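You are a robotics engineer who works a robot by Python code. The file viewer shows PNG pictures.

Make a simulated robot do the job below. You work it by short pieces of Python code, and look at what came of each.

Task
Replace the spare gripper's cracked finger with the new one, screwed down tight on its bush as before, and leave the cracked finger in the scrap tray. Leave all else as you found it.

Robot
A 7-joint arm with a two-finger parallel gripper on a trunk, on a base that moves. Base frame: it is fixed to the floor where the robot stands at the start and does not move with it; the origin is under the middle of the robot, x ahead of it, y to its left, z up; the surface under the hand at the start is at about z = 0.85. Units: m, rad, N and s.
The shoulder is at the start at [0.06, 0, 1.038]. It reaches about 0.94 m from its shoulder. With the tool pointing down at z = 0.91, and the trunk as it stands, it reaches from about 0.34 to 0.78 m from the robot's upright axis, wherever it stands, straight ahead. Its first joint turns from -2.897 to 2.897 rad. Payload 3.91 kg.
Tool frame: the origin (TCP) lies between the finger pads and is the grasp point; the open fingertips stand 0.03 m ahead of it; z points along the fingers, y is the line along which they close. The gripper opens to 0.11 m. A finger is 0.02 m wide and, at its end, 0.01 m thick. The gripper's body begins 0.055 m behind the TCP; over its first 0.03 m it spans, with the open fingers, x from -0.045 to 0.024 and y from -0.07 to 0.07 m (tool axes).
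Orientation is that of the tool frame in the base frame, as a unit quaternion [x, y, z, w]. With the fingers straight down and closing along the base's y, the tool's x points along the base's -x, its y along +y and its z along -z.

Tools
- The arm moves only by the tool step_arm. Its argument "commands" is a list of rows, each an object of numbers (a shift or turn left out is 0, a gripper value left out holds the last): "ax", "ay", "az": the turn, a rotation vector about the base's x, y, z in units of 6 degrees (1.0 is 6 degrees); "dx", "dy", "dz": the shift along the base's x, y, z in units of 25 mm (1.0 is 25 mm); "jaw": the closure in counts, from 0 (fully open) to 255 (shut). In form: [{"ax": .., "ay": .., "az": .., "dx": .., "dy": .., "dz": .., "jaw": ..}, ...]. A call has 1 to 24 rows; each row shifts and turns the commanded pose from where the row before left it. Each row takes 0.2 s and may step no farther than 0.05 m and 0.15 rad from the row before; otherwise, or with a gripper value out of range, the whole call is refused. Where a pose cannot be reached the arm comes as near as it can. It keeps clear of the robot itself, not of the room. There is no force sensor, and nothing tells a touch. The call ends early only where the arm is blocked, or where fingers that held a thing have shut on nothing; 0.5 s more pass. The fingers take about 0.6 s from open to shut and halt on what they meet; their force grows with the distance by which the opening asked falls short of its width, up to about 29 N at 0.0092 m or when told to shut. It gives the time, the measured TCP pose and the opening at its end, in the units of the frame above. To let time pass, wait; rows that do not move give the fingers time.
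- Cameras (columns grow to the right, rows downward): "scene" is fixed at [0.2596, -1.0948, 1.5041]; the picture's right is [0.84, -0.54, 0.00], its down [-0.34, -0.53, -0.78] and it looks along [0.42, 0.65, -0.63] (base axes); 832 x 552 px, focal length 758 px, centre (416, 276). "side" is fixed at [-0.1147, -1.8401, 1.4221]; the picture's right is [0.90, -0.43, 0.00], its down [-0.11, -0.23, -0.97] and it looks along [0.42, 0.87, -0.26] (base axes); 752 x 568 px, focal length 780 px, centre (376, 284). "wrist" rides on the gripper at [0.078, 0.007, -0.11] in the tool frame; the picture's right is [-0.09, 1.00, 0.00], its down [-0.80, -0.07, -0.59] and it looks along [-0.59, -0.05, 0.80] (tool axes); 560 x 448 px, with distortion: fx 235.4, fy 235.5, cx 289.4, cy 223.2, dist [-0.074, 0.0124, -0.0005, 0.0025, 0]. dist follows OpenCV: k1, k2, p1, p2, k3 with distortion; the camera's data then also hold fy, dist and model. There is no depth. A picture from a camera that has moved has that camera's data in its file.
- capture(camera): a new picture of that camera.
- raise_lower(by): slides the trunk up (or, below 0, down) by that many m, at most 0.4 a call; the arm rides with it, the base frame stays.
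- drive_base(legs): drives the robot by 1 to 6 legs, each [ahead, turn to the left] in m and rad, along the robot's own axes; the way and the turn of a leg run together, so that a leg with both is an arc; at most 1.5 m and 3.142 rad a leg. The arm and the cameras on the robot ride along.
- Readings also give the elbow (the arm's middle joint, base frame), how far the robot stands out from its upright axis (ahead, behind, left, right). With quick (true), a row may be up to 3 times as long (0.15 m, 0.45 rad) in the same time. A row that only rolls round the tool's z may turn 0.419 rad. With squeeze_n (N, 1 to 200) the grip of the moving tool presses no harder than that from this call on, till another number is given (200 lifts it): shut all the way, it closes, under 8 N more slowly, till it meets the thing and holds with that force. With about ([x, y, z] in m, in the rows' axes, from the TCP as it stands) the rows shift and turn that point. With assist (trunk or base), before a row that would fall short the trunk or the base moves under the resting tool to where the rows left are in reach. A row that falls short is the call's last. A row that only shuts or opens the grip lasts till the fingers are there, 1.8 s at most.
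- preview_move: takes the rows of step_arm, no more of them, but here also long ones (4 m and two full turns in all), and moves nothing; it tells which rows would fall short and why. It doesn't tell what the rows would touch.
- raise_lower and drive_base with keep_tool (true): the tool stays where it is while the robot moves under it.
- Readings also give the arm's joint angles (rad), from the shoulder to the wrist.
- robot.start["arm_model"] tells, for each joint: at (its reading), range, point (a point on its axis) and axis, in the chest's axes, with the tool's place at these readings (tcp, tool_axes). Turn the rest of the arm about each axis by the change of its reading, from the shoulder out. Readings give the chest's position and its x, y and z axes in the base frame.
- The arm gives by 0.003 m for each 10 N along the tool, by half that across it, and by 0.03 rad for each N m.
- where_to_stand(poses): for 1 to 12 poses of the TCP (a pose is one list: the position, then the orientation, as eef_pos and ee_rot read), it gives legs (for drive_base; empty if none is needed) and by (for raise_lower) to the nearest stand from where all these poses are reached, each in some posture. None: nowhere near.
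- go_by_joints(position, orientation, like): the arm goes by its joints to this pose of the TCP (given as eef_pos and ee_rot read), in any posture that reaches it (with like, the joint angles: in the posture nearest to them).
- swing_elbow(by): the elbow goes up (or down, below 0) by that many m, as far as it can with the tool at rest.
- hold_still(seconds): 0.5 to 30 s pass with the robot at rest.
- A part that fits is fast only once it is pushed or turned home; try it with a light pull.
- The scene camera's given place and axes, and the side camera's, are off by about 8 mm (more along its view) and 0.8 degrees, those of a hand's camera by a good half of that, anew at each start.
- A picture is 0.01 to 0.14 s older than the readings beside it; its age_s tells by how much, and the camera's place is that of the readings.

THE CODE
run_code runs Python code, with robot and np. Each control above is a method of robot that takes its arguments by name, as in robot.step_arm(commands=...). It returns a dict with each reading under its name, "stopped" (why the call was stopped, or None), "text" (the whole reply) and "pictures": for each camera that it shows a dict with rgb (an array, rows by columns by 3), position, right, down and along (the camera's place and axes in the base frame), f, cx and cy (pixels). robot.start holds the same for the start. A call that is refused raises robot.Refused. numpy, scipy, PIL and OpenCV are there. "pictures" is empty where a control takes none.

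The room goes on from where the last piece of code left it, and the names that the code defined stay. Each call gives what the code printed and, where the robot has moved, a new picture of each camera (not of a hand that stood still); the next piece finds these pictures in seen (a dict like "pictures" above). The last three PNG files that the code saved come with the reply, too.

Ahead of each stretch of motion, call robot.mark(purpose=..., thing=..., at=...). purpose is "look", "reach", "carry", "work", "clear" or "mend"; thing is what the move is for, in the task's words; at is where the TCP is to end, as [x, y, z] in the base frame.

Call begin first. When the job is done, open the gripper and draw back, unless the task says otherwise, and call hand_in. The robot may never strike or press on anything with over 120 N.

Request:
begin()

```text
The code runs in /workdir/runs/start0.
time: 0.0
eef_pos: [0.4442, 0.1724, 1.1265]
ee_rot: [0.0, 1.0, 0.001, 0.0]
width: 0.1099
joint angles: [-0.492, 0.108, -0.079, 1.801, 0.009, 1.234, 0.412]
elbow: [0.1258, 0.0334, 1.4116]
trunk travel left (down, up): [-0.483, 0.127]
robot x, y, heading: [-0.0017, 0.0014, -0.001]
stands out: [0.496, 0.25, 0.258, 0.258]
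chest position: [-0.0003, -0.0009, 1.0377]
chest axes: [[1.0, 0.0, 0.0], [0.0, 1.0, -0.0001], [0.0, 0.0001, 1.0]]
at 0 s; pictures: scene, wrist, side
```

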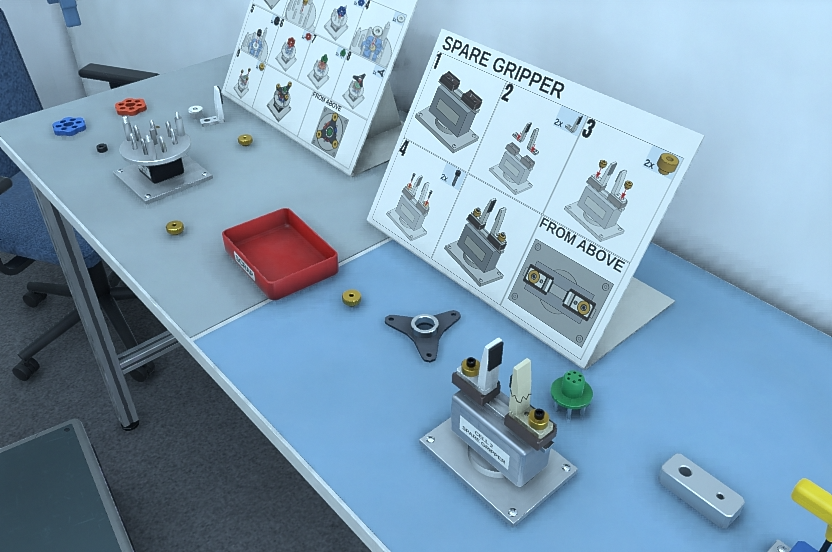

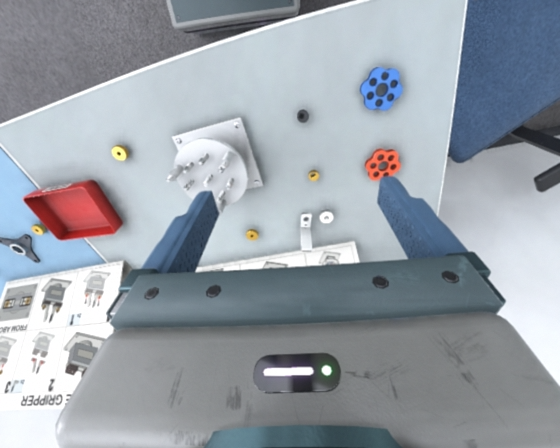

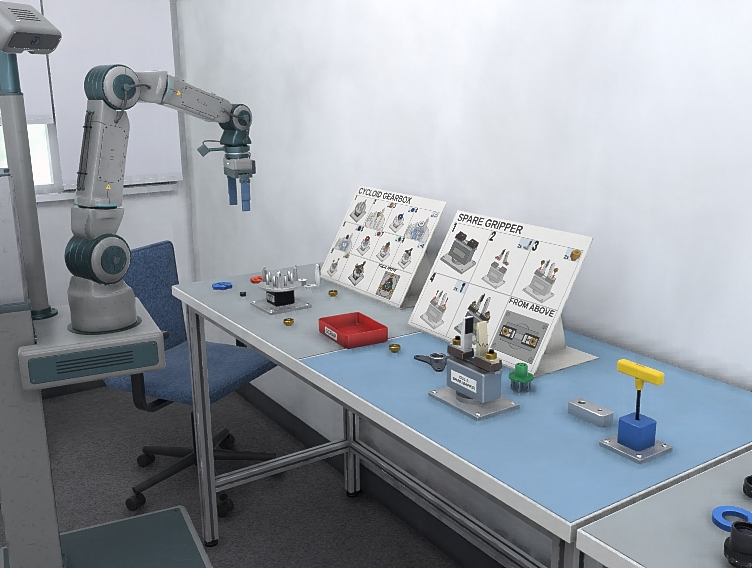

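```python
from PIL import Image
import cv2, os
print(os.getcwd())
S=robot.start
print(S.keys())
print(S['text'])
print(S['arm_model'])
for k,p in S['pictures'].items():
    print(k,{a:b for a,b in p.items() if a!='rgb'})
def crop(p,box,s,name):
    im=Image.fromarray(p['rgb'] if isinstance(p,dict) else p).crop(box)
    im=im.resize((im.width*s,im.height*s),Image.BICUBIC); im.save(name)
P=S['pictures']
crop(P['scene'],(360,20,710,380),4,'a.png')
crop(P['scene'],(400,320,620,530),6,'b.png')
crop(P['scene'],(40,60,300,250),5,'c.png')
```

```text
/workdir/runs/start0
dict_keys(['stopped', 'text', 'time', 'eef_pos', 'ee_rot', 'width', 'joint angles', 'elbow', 'trunk travel left (down, up)', 'robot x, y, heading', 'stands out', 'chest position', 'chest axes', 'pictures', 'arm_model'])
time: 0.0
eef_pos: [0.4442, 0.1724, 1.1265]
ee_rot: [0.0, 1.0, 0.001, 0.0]
width: 0.1099
joint angles: [-0.492, 0.108, -0.079, 1.801, 0.009, 1.234, 0.412]
elbow: [0.1258, 0.0334, 1.4116]
trunk travel left (down, up): [-0.483, 0.127]
robot x, y, heading: [-0.0017, 0.0014, -0.001]
stands out: [0.496, 0.25, 0.258, 0.258]
chest position: [-0.0003, -0.0009, 1.0377]
chest axes: [[1.0, 0.0, 0.0], [0.0, 1.0, -0.0001], [0.0, 0.0001, 1.0]]
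{'at': [-0.49218, 0.10751, -0.07767, 1.80066, 0.0089, 1.2336, 0.41207], 'range': [[-2.86234, 2.86234], [-1.46608, 2.05949], [-2.56563, 2.56563], [0.03491, 2.56563], [-2.86234, 2.86234], [-2.00713, 2.00713], [-3.00197, 3.00197]], 'point': [[0.06, -0.0001, -0.1599], [0.06, -0.0001, 0.0001], [0.0707, 0.0056, 0.1134], [0.1303, 0.0342, 0.3738], [0.2385, 0.0819, 0.3725], [0.4443, 0.1718, 0.2938], [0.4443, 0.1718, 0.2238]], 'axis': [[0.0, 0.0001, -1.0], [-0.4725, 0.8813, 0.0001], [0.0945, 0.0506, 0.9942], [-0.4031, 0.9151, -0.0082], [0.8648, 0.378, -0.3307], [-0.4004, 0.9163, 0.0002], [0.0, 0.0002, -1.0]], 'slides': [False, False, False, False, False, False, False], 'tcp': [0.4443, 0.1718, 0.0888], 'tool_axes': [[-1.0, 0.0, 0.0], [0.0, 1.0, 0.0002], [0.0, 0.0002, -1.0]]}
scene {'position': array([ 0.2596, -1.0948,  1.5041]), 'right': array([ 0.8446, -0.5354,  0.    ]), 'down': array([-0.3382, -0.5334, -0.7753]), 'along': array([ 0.4151,  0.6548, -0.6316]), 'f': 758.3, 'cx': 416.0, 'cy': 276.0, 'age_s': 0.045}
wrist {'position': array([0.3681, 0.179 , 1.2365]), 'right': array([0.0879, 0.9961, 0.0012]), 'down': array([ 0.8004, -0.0713,  0.5953]), 'along': array([ 0.5931, -0.0515, -0.8035]), 'f': 235.4, 'cx': 289.4, 'cy': 223.2, 'fy': 235.5, 'dist': array([-0.074 ,  0.0124, -0.0005,  0.0025,  0.    ]), 'model': 'radial', 'age_s': 0.041}
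side {'position': array([-0.1147, -1.8401,  1.4221]), 'right': array([ 0.9025, -0.4307,  0.    ]), 'down': array([-0.1121, -0.2349, -0.9655]), 'along': array([ 0.4158,  0.8714, -0.2602]), 'f': 780.3, 'cx': 376.0, 'cy': 284.0, 'age_s': 0.024}
at 0 s; pictures: a.png, b.png, c.png
```

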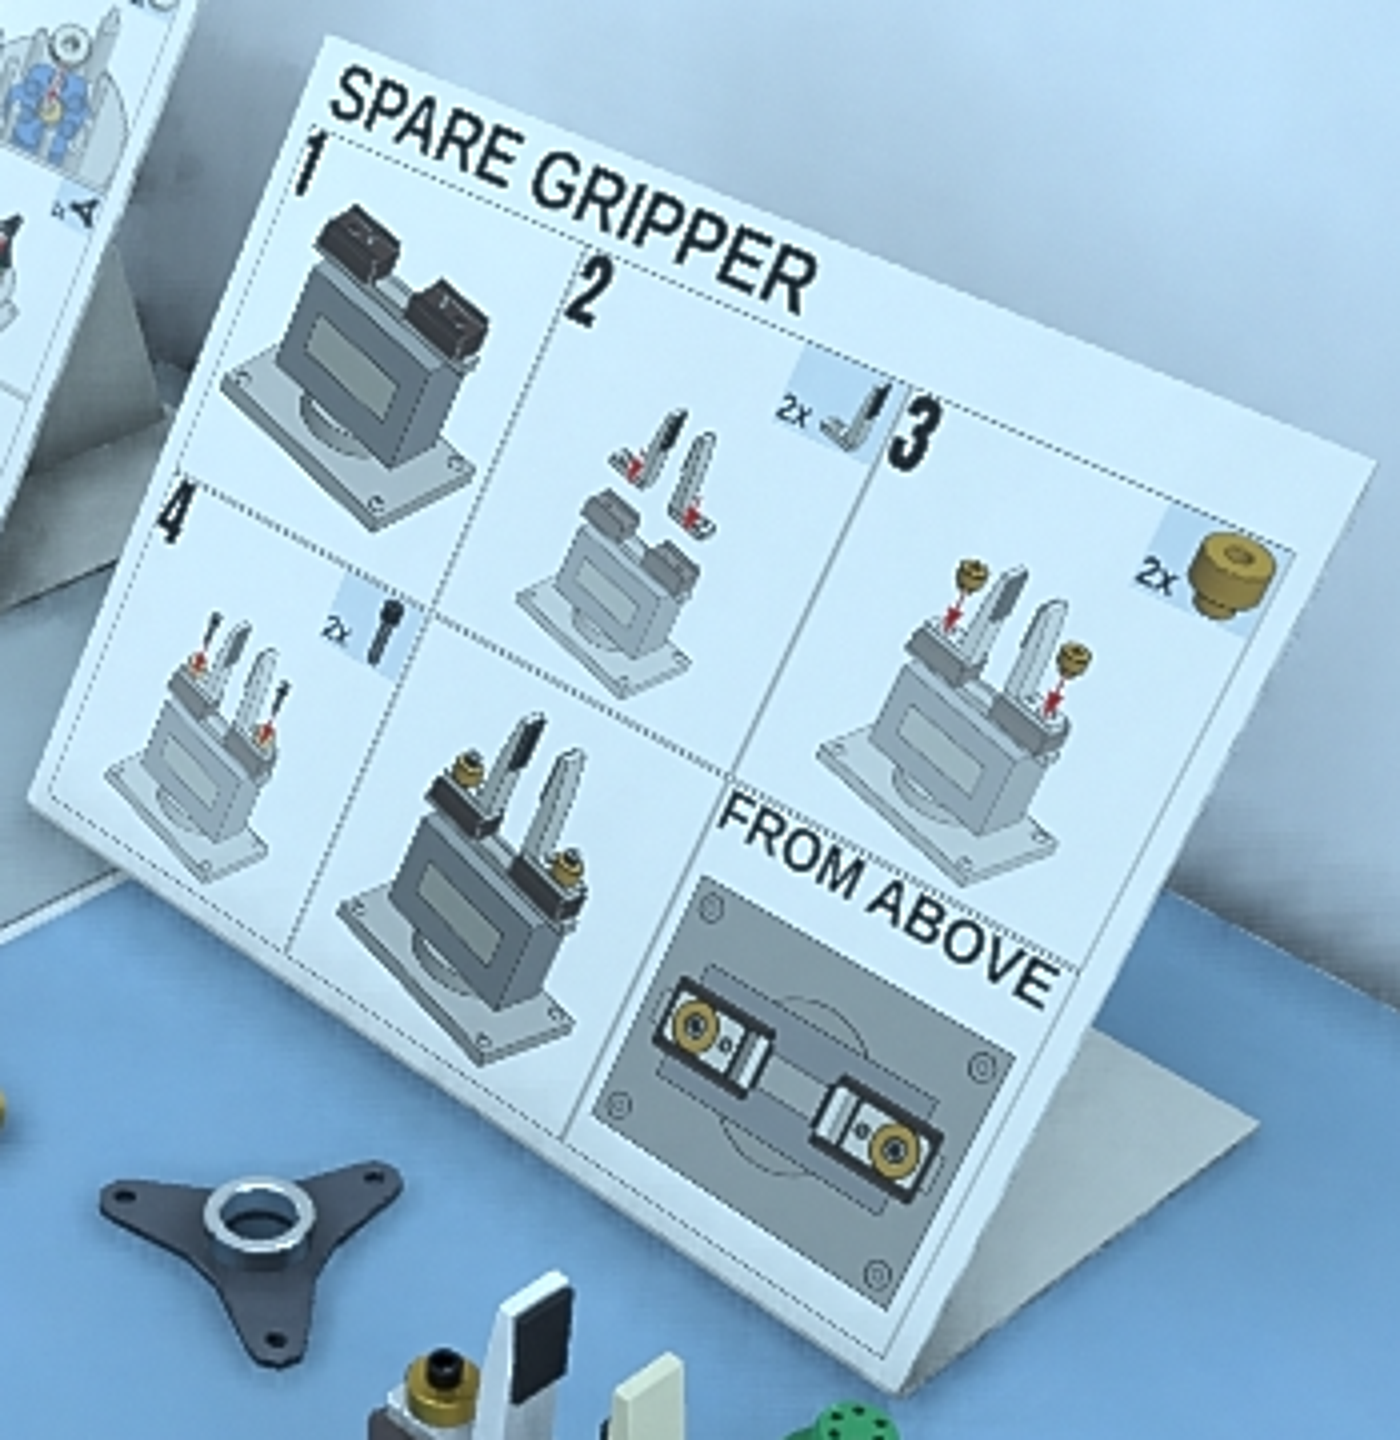

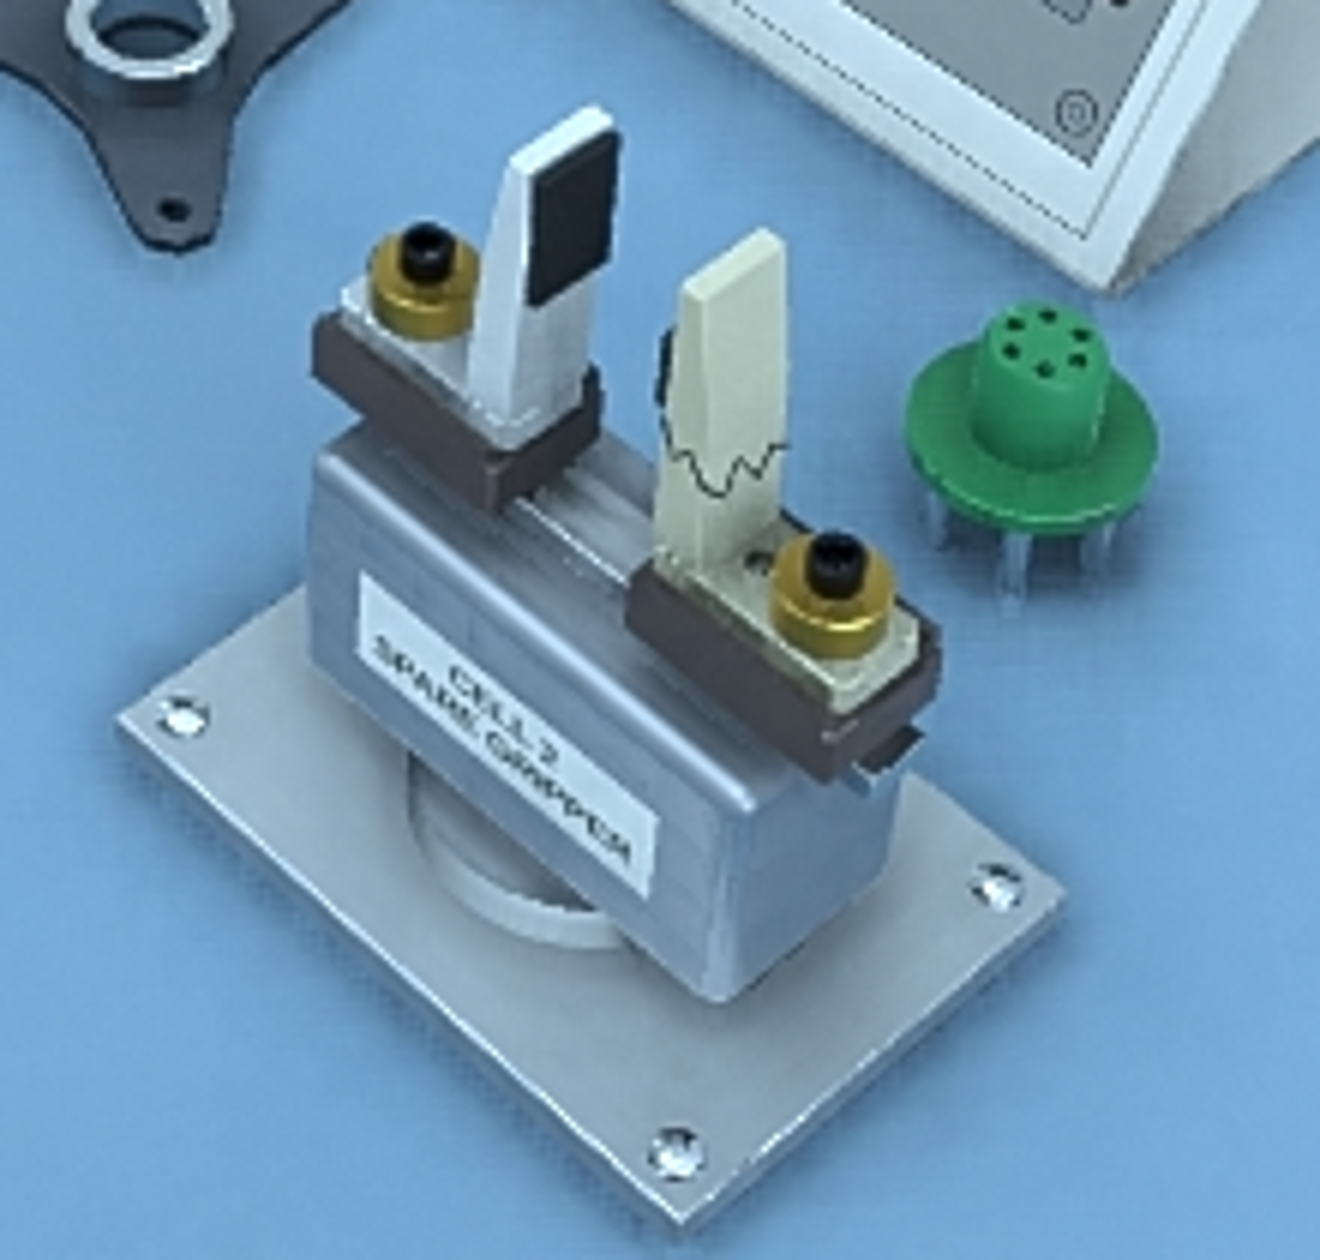

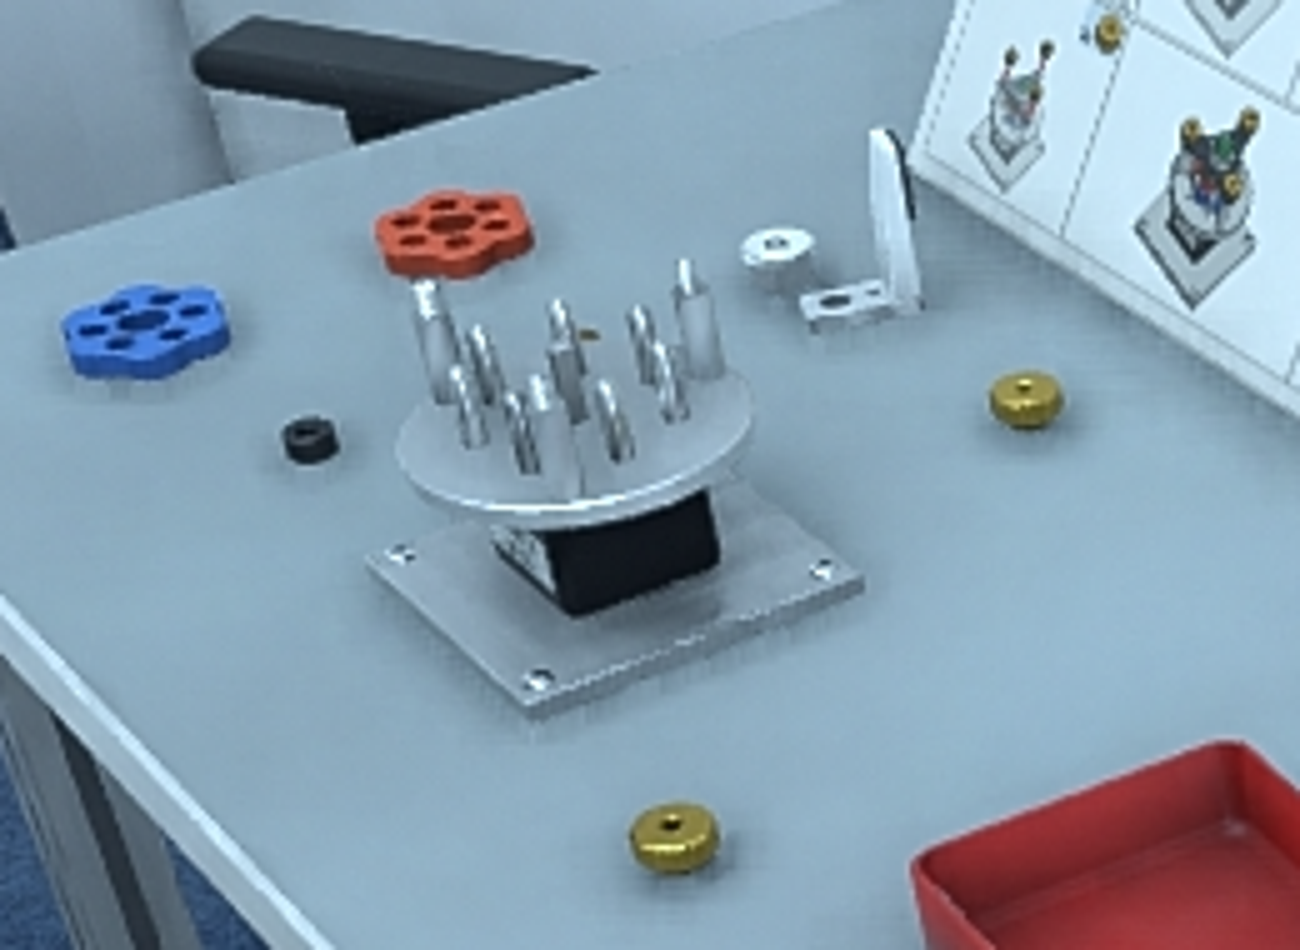

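```python
crop(P['side'],(410,290,690,480),5,'a.png')
crop(P['scene'],(640,430,832,552),7,'b.png')
crop(P['wrist'],(220,130,420,290),6,'c.png')
```

```text
at 0 s; pictures: a.png, b.png, c.png
```

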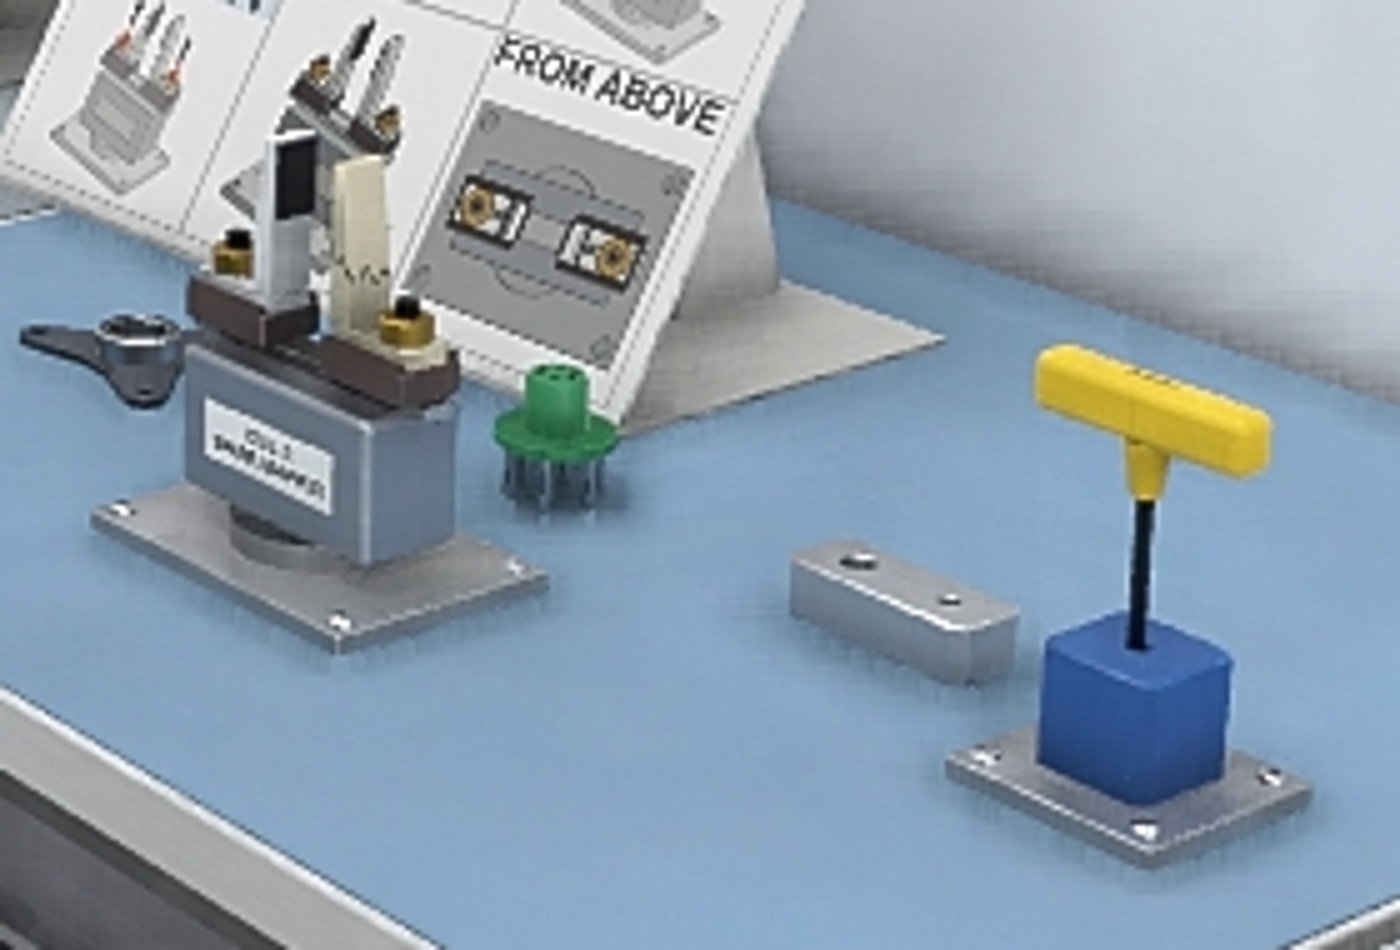

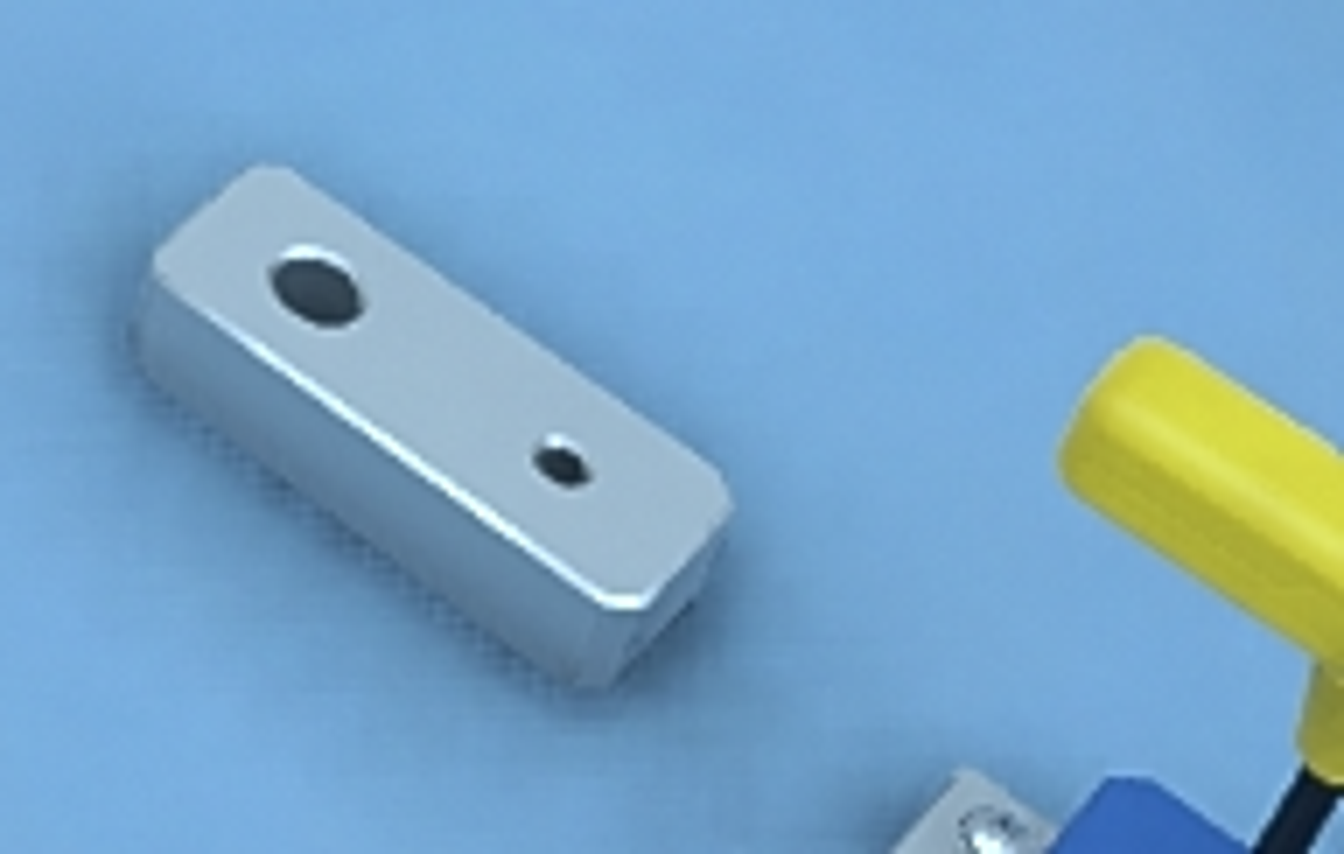

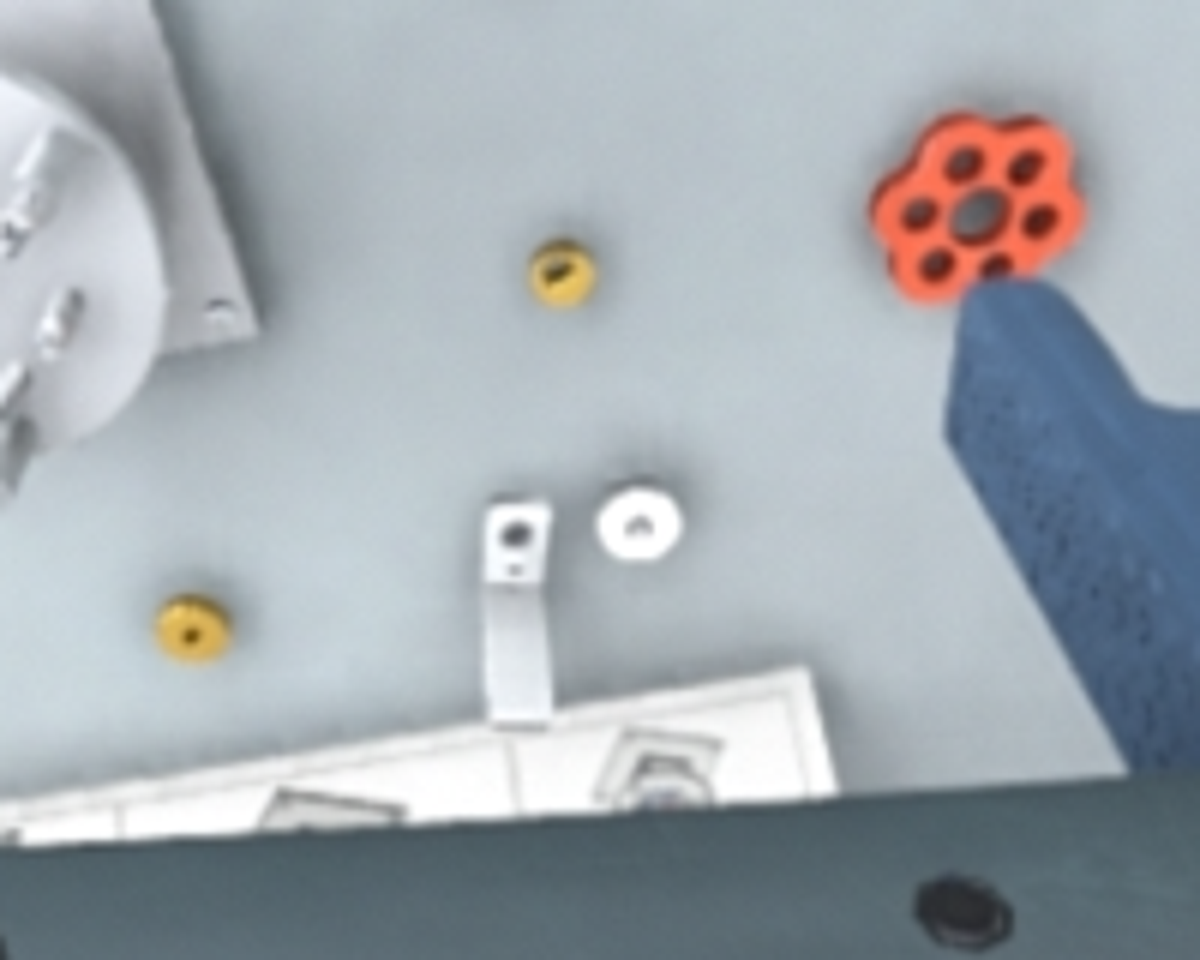

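```python
from scipy.spatial.transform import Rotation as Rot
from scipy.optimize import least_squares
np.set_printoptions(precision=4,suppress=True)
def camR(p): return np.array([p['right'],p['down'],p['along']]).T
def ray(p,uv):
    K=np.array([[p['f'],0,p['cx']],[0,p.get('fy',p['f']),p['cy']],[0,0,1]])
    if 'dist' in p:
        n=cv2.undistortPointsIter(np.array([[uv]],float),K,np.array(p['dist']),None,None,(3,100,1e-9))[0,0] if hasattr(cv2,'undistortPointsIter') else cv2.undistortPoints(np.array([[uv]],float),K,np.array(p['dist']))[0,0]
    else: n=np.array([(uv[0]-p['cx'])/p['f'],(uv[1]-p['cy'])/p['f']])
    d=camR(p)@np.array([n[0],n[1],1]); return np.array(p['position']),d/np.linalg.norm(d)
def proj(p,X):
    X=np.atleast_2d(X); c=(X-p['position'])@camR(p); x=c[:,0]/c[:,2]; y=c[:,1]/c[:,2]
    if 'dist' in p:
        k1,k2,p1,p2,k3=p['dist']; r=x*x+y*y; g=1+k1*r+k2*r*r+k3*r**3
        x,y=x*g+2*p1*x*y+p2*(r+2*x*x), y*g+p1*(r+2*y*y)+2*p2*x*y
    return np.stack([p['f']*x+p['cx'],p.get('fy',p['f'])*y+p['cy']],1)
def onz(p,uv,z):
    o,d=ray(p,uv); return o+d*(z-o[2])/d[2]
def tri(obs):
    A=np.zeros((3,3));b=np.zeros(3)
    for p,uv in obs:
        o,d=ray(p,uv);M=np.eye(3)-np.outer(d,d);A+=M;b+=M@o
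    X=np.linalg.solve(A,b)
    return X,[np.round(proj(p,X)[0]-uv,1) for p,uv in obs]
sc,sd,wr=P['scene'],P['side'],P['wrist']
A=lambda x,y:(400+x/6,320+y/6)
B=lambda x,y:(410+x/5,290+y/5)
C=lambda x,y:(640+x/7,430+y/7)
pts={'screw_cr':(A(836,550),B(407,299)),'screw_ok':(A(427,238),B(237,233)),
'pl1':(A(183,717),B(121,509)),'pl2':(A(677,1155),B(339,622)),'pl3':(A(998,886),B(517,566)),
'crtop':(A(732,263),B(360,160)),'oktop':(A(560,138),B(289,134)),'green':(A(1046,342),B(557,372)),
'holeB':(C(316,287),B(859,561)),'holeS':(C(561,461),B(949,599)),'keyend':(C(1130,370),B(1057,352))}
for k,(a,b) in pts.items(): print(k,*tri([(sc,a),(sd,b)]))
print('newfinger hole',tri([(sc,(40+835/5,60+301/5)),(wr,(220+516/6,130+535/6))]))
print('newfinger top',tri([(sc,(40+882/5,60+133/5)),(wr,(220+520/6,130+722/6))]))
print('red',tri([(sc,(40+452/5,60+222/5)),(wr,(220+980/6,130+213/6))]))
print('nut',tri([(sc,(40+1025/5,60+388/5)),(wr,(220+191/6,130+635/6))]))
for uv in [(223,230),(286,208),(338,254),(272,282)]: print(onz(sc,uv,0.88))
for uv in [(0,125),(192,340),(388,550)]: print('edge',onz(sc,uv,0.85))
for uv in [(173,287),(575,523)]: print('edge',onz(sd,uv,0.85))
print('sheet',tri([(sc,(442,29)),(sd,(457,209))]),tri([(sc,(704,135)),(sd,(593,237))]),tri([(sc,(585,368)),(sd,(533,377))]),tri([(sc,(367,220)),(sd,(408,323))]))
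for uv in [B(985,757),B(1145,829),B(1270,776)]: print(onz(sd,uv,0.856))
```

```text
screw_cr [ 0.6182 -0.759   0.9531] [array([ 6.9, -1.5]), array([-3.8,  0.8])]
screw_ok [ 0.604  -0.6682  0.952 ] [array([ 6.3, -1. ]), array([-3.5,  0.4])]
pl1 [ 0.5596 -0.6633  0.849 ] [array([ 6.2, -0.7]), array([-3.6,  0.2])]
pl2 [ 0.5798 -0.7815  0.8475] [array([ 6.6, -1.1]), array([-3.8,  0.5])]
pl3 [ 0.6621 -0.769   0.8471] [array([ 7.5, -1.6]), array([-4.4,  0.9])]
crtop [ 0.6137 -0.7327  0.9972] [array([ 7.3, -1.6]), array([-3.9,  0.8])]
oktop [ 0.607  -0.6969  0.9978] [array([ 6.8, -1.3]), array([-3.6,  0.6])]
green [ 0.7267 -0.7005  0.8869] [array([ 6.9, -1.7]), array([-4.,  1.])]
holeB [ 0.755  -0.8431  0.8598] [array([ 7.6, -2.1]), array([-4.3,  1.5])]
holeS [ 0.7615 -0.8825  0.8599] [array([ 7.8, -2.2]), array([-4.3,  1.6])]
keyend [ 0.7387 -0.9484  0.9763] [array([ 8.4, -2.8]), array([-4. ,  1.9])]
newfinger hole (array([0.6262, 0.187 , 0.8504]), [array([ 5.6, -6.6]), array([-1.3, -8.1])])
newfinger top (array([0.6517, 0.1831, 0.913 ]), [array([ 4.6, -7.2]), array([-1.5, -8.4])])
red (array([0.5264, 0.3266, 0.8476]), [array([ 6.6, -5.2]), array([-0.5, -9.4])])
nut (array([0.6546, 0.0747, 0.8573]), [array([ 5.3, -6.6]), array([-1.1, -7.2])])
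[ 0.4952 -0.2157  0.88  ]
[ 0.5934 -0.2127  0.88  ]
[ 0.606  -0.3516  0.88  ]
[ 0.5062 -0.3586  0.88  ]
edge [0.2858 0.3509 0.85  ]
edge [ 0.3882 -0.3742  0.85  ]
edge [ 0.4474 -0.7491  0.85  ]
edge [0.2768 0.2898 0.85  ]
edge [ 0.5147 -1.1304  0.85  ]
sheet (array([ 0.8519, -0.2449,  1.1065]), [array([ 6.6, -1.6]), array([-3.8,  0.8])]) (array([ 0.9353, -0.6364,  1.1003]), [array([ 7.2, -4.2]), array([-3.6,  2.4])]) (array([ 0.7834, -0.665 ,  0.8386]), [array([ 6.1, -1.6]), array([-3.7,  1. ])]) (array([ 0.7094, -0.2665,  0.8474]), [array([ 6.9, -0.3]), array([-4.4, -0.1])])
[ 0.707  -0.9734  0.856 ]
[ 0.7179 -1.0324  0.856 ]
[ 0.7791 -1.0225  0.856 ]
at 0 s; pictures: none, as the robot has not moved
```

```python
print('leg foot scene',onz(sc,(131,427),0.0),'side',onz(sd,(211,543),0.0))
print('leg',tri([(sc,(131,427)),(sd,(211,543))]))
print('base FL',tri([(sc,(79,419)),(sd,(183,507))]))
print('base FL w',tri([(wr,(298,12)),(sd,(183,507))]))
for uv in [(298,12),(173,27)]: print(onz(wr,uv,0.25),onz(wr,uv,0.2))
for z in (0.8,0.82,0.84):
  print(z,[onz(sd,uv,z) for uv in [(18,349),(163,333),(135,297)]])
r1=robot.capture(camera='scene'); r2=robot.capture(camera='scene')
print(r1.keys(), r1['text'])
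d=r1['pictures']['scene']['rgb'].astype(float)-r2['pictures']['scene']['rgb']
print(d.std())
crop(P['side'],(0,0,380,568),3,'a.png')
crop(P['side'],(180,90,280,220),9,'b.png')
crop(P['wrist'],(0,0,560,448),2,'c.png')
```

```text
leg foot scene [0.3176 0.3401 0.    ] side [0.3451 0.3261 0.    ]
leg (array([0.3286, 0.3107, 0.0193]), [array([6., 1.]), array([-4.4, -1.6])])
base FL (array([0.2308, 0.1826, 0.2397]), [array([6.1, 1.2]), array([-4.1, -1.7])])
base FL w (array([0.2469, 0.2179, 0.211 ]), [array([-0.1,  0.4]), array([-0.5, -0.1])])
[0.2503 0.2167 0.25  ] [0.2444 0.2186 0.2   ]
[ 0.2438 -0.2042  0.25  ] [ 0.2375 -0.2237  0.2   ]
0.8 [array([-0.1286,  0.0765,  0.8   ]), array([0.2002, 0.0489, 0.8   ]), array([0.1897, 0.4127, 0.8   ])]
0.82 [array([-0.1281,  0.0149,  0.82  ]), array([ 0.1901, -0.0118,  0.82  ]), array([0.1799, 0.3403, 0.82  ])]
0.84 [array([-0.1277, -0.0467,  0.84  ]), array([ 0.18  , -0.0725,  0.84  ]), array([0.1701, 0.2679, 0.84  ])]
dict_keys(['stopped', 'text', 'taken', 'pictures']) taken
1.0826203413237943
at 0 s; pictures: a.png, b.png, c.png
```

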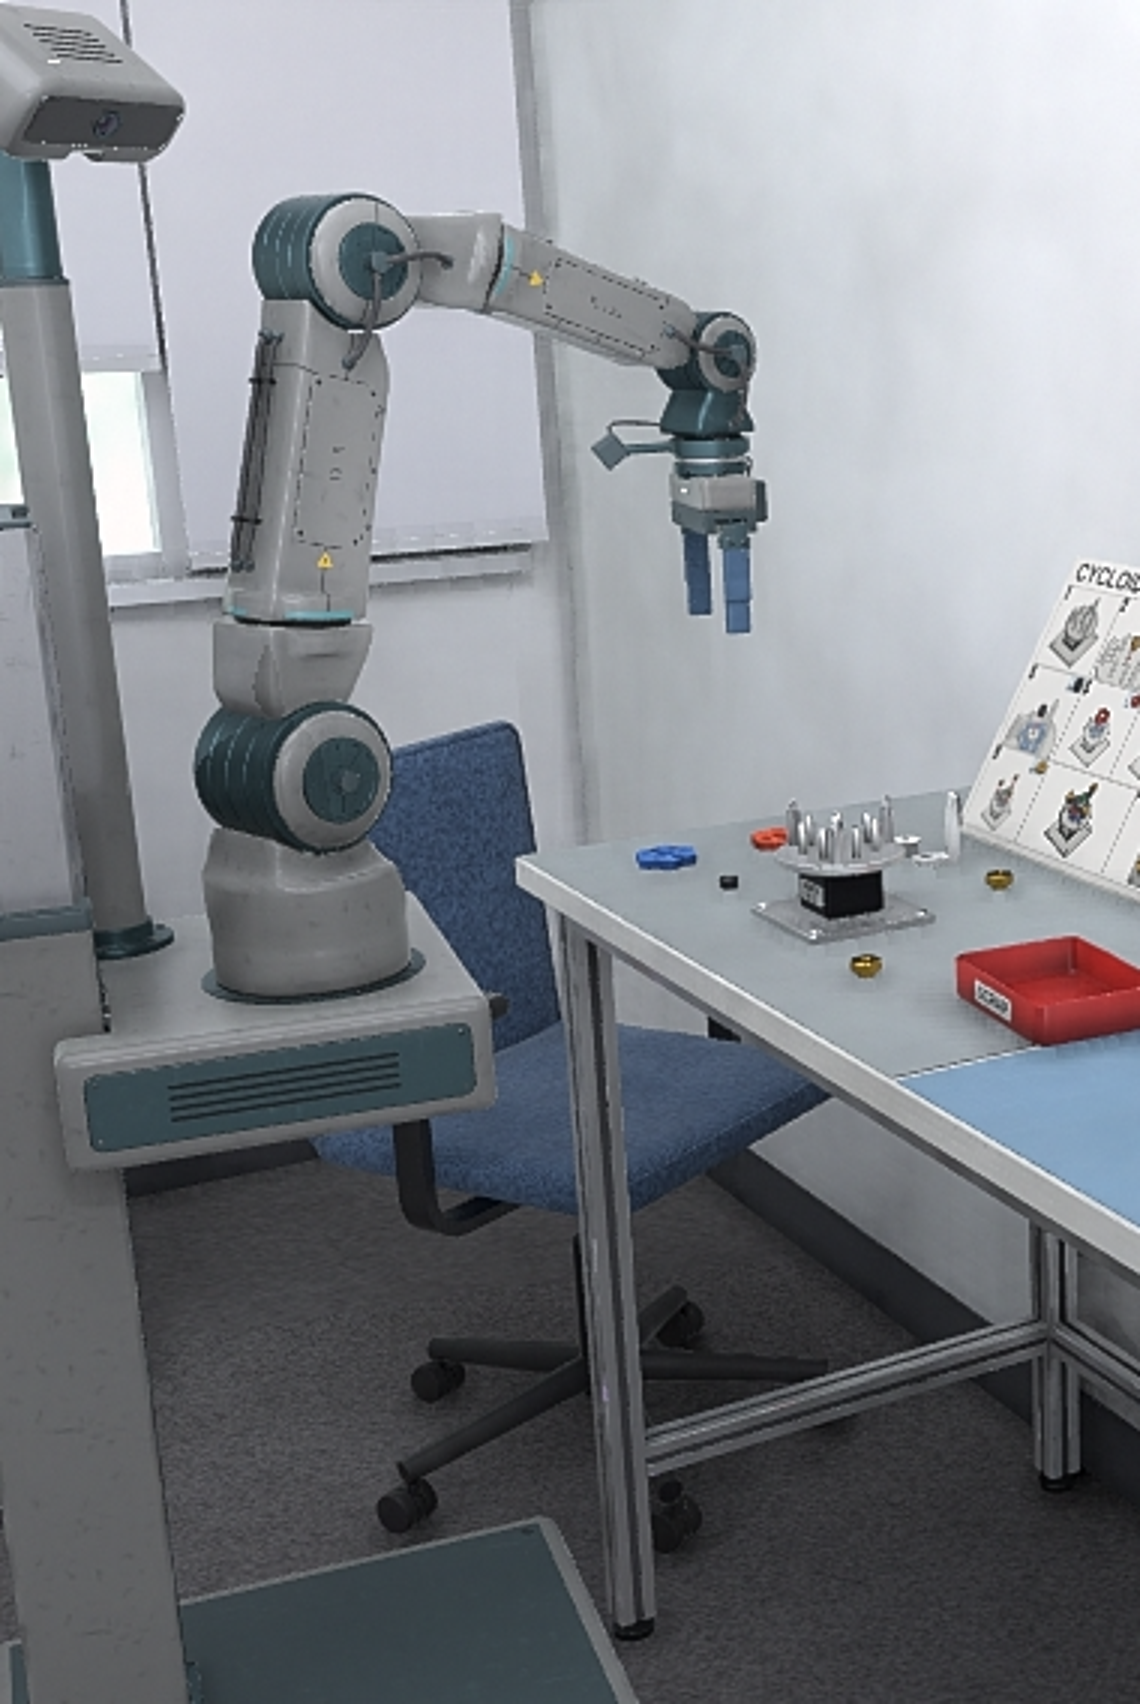

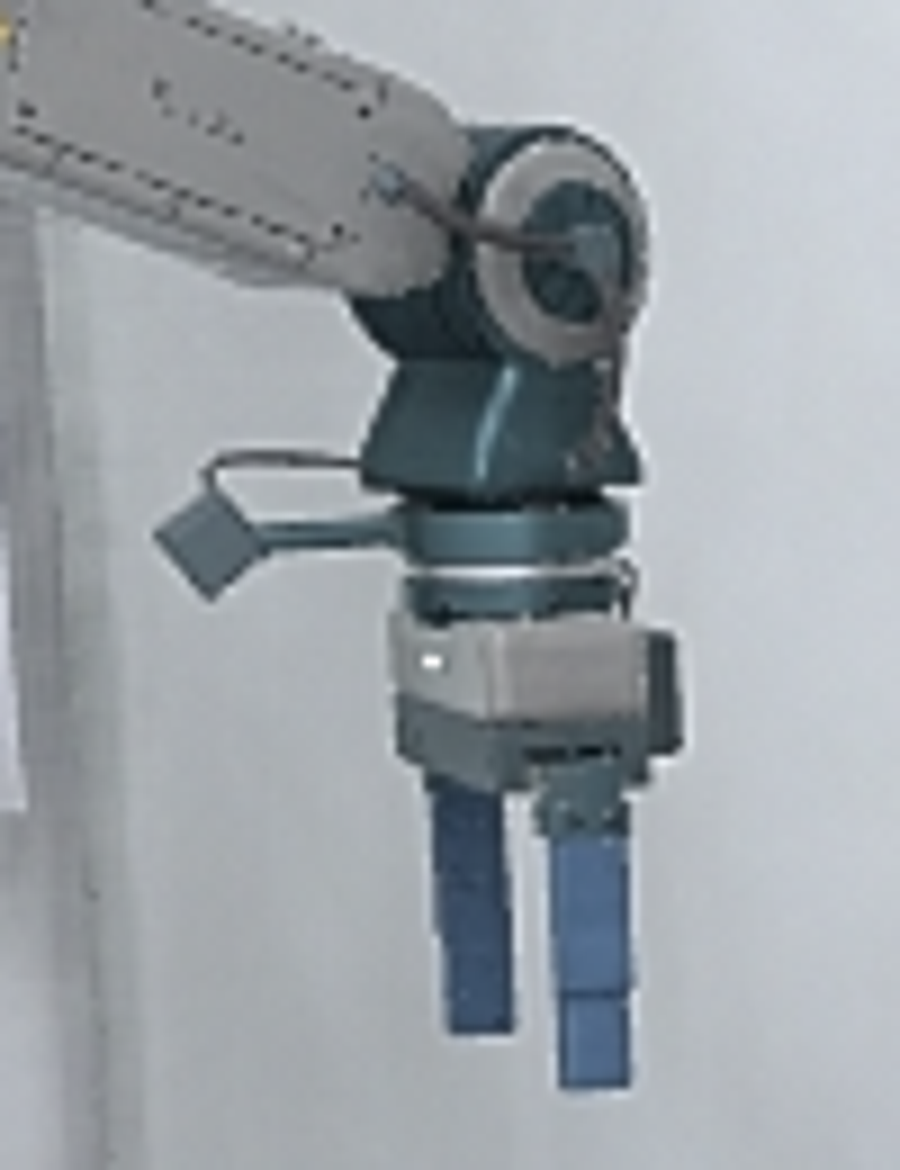

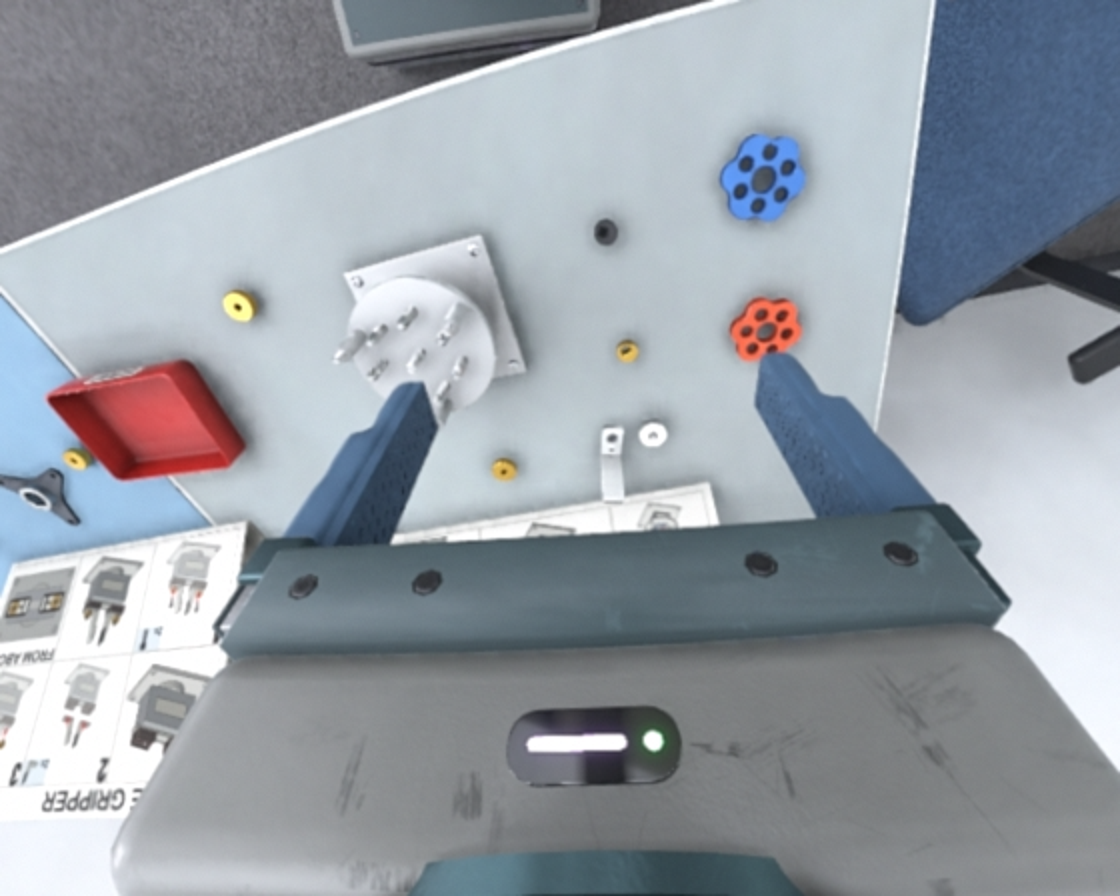

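```python
import pickle
def cap(cam,n=4):
    ps=[robot.capture(camera=cam)['pictures'][cam] for i in range(n)]
    p=dict(ps[0]); p['rgbf']=np.mean([q['rgb'].astype(np.float32) for q in ps],0); p['rgb']=np.clip(p['rgbf']+.5,0,255).astype(np.uint8)
    p['allpos']=[q['position'] for q in ps]
    return p
LOG={}
def snap(name,r,n=4):
    LOG[name]={'r':{k:v for k,v in r.items() if k!='pictures'},**{c:cap(c,n) for c in ('scene','side','wrist')}}
    return LOG[name]
L0=snap('start',S)
print(L0['wrist']['allpos'],repr(S['eef_pos']),repr(S['ee_rot']),repr(S['joint angles']))
e=[onz(wr,uv,0.85) for uv in [(0,125),(180,54),(365,1)]]; print(e, np.degrees(np.arctan2(e[0][0]-e[2][0],e[2][1]-e[0][1])))
e=[onz(wr,uv,0.85) for uv in [(467,2),(439,210)]]; print(e)
print([m for m in dir(robot) if not m.startswith('_')])
```

```text
[array([0.3681, 0.179 , 1.2365]), array([0.3681, 0.179 , 1.2365]), array([0.3681, 0.179 , 1.2365]), array([0.3681, 0.179 , 1.2365])] [0.4442, 0.1724, 1.1265] [0.0, 1.0, 0.001, 0.0] [-0.492, 0.108, -0.079, 1.801, 0.009, 1.234, 0.412]
[array([ 0.4032, -0.3197,  0.85  ]), array([0.3503, 0.0285, 0.85  ]), array([0.3173, 0.278 , 0.85  ])] 8.174647605320626
[array([0.3254, 0.4084, 0.85  ]), array([0.6473, 0.4568, 0.85  ])]
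['Refused', 'start']
at 0 s; pictures: none, as the robot has not moved
```

```python
robot.mark(purpose='reach',thing='T-handle key',at=[0.56,-0.60,1.127])
r=robot.drive_base(legs=[[0,-1.422]],keep_tool=True); print(r['text'])
L=snap('turned',r); print({a:b for a,b in L['wrist'].items() if a not in('rgb','rgbf')})
```

```text
time: 11.9
eef_pos: [0.4381, 0.1879, 1.1261]
ee_rot: [-0.018, 1.0, 0.0, -0.001]
width: 0.1099
joint angles: [-1.424, 0.346, 0.637, 1.552, -0.209, 1.314, 0.665]
elbow: [0.1658, -0.0309, 1.3855]
trunk travel left (down, up): [-0.483, 0.127]
robot x, y, heading: [0.002, -0.0004, -1.389]
stands out: [0.258, 0.258, 0.518, 0.258]
chest position: [-0.0002, -0.0009, 1.0377]
chest axes: [[0.1832, -0.9831, 0.0], [0.9831, 0.1832, -0.0001], [0.0001, 0.0001, 1.0]]
{'position': array([0.3607, 0.1917, 1.2371]), 'right': array([ 0.0519,  0.9986, -0.0002]), 'down': array([ 0.8033, -0.0416,  0.5942]), 'along': array([ 0.5934, -0.0309, -0.8044]), 'f': 235.4, 'cx': 289.4, 'cy': 223.2, 'fy': 235.5, 'dist': array([-0.074 ,  0.0124, -0.0005,  0.0025,  0.    ]), 'model': 'radial', 'age_s': 0.032, 'allpos': [array([0.3607, 0.1917, 1.2371]), array([0.3607, 0.1917, 1.2371]), array([0.3607, 0.1917, 1.2371]), array([0.3607, 0.1917, 1.2371])]}
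at 12 s; pictures: scene, wrist, side
```

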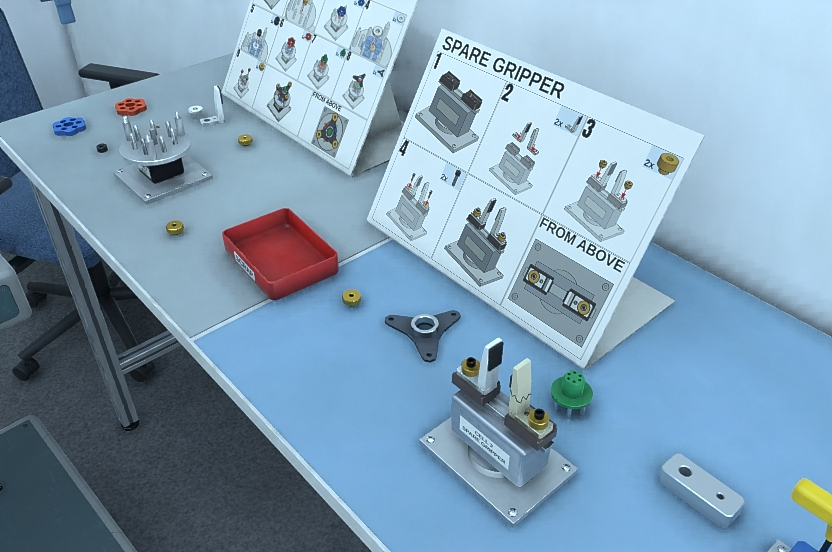

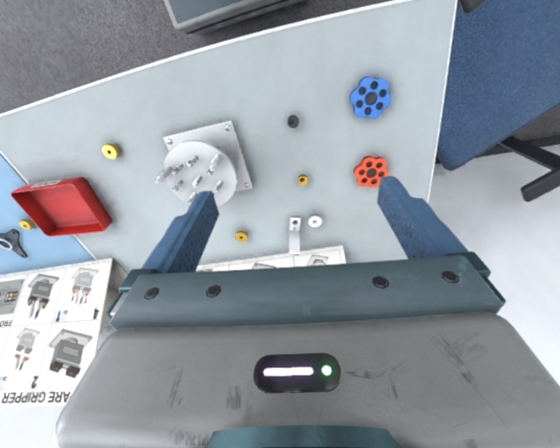

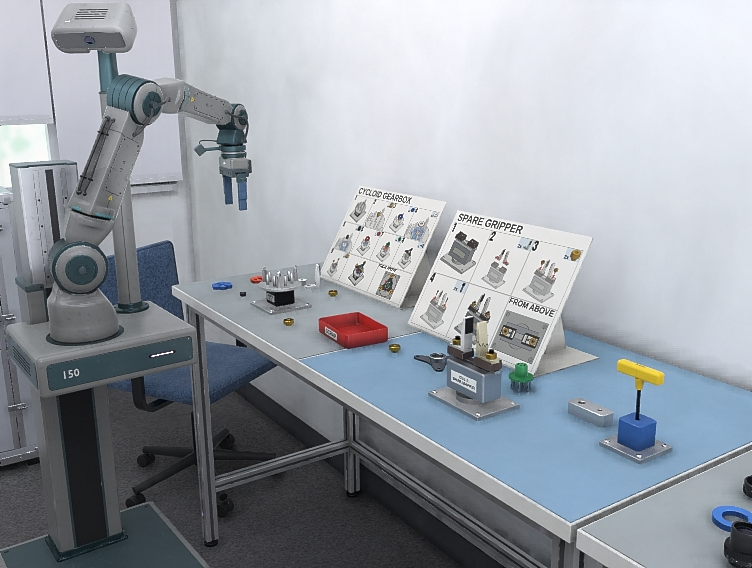

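```python
r=robot.drive_base(legs=[[0.75,-0.035]]); print(r['text'])
L=snap('driven',r); print({a:b for a,b in L['wrist'].items() if a not in('rgb','rgbf')})
```

```text
time: 16.0
eef_pos: [0.565, -0.5728, 1.1267]
ee_rot: [0.007, 1.0, 0.001, -0.001]
width: 0.1099
joint angles: [-1.424, 0.346, 0.637, 1.552, -0.208, 1.314, 0.663]
elbow: [0.2871, -0.7764, 1.3871]
trunk travel left (down, up): [-0.483, 0.127]
robot x, y, heading: [0.1214, -0.7386, -1.436]
stands out: [0.258, 0.258, 0.518, 0.258]
chest position: [0.1197, -0.7379, 1.0372]
chest axes: [[0.1343, -0.9909, 0.0004], [0.9909, 0.1343, -0.0002], [0.0002, 0.0004, 1.0]]
{'position': array([ 0.4893, -0.5629,  1.2382]), 'right': array([ 0.1022,  0.9948, -0.0003]), 'down': array([ 0.801 , -0.0821,  0.593 ]), 'along': array([ 0.5898, -0.0609, -0.8052]), 'f': 235.4, 'cx': 289.4, 'cy': 223.2, 'fy': 235.5, 'dist': array([-0.074 ,  0.0124, -0.0005,  0.0025,  0.    ]), 'model': 'radial', 'age_s': 0.021, 'allpos': [array([ 0.4893, -0.5629,  1.2382]), array([ 0.4893, -0.5629,  1.2382]), array([ 0.4893, -0.5629,  1.2382]), array([ 0.4893, -0.5629,  1.2382])]}
at 16 s; pictures: scene, wrist, side
```

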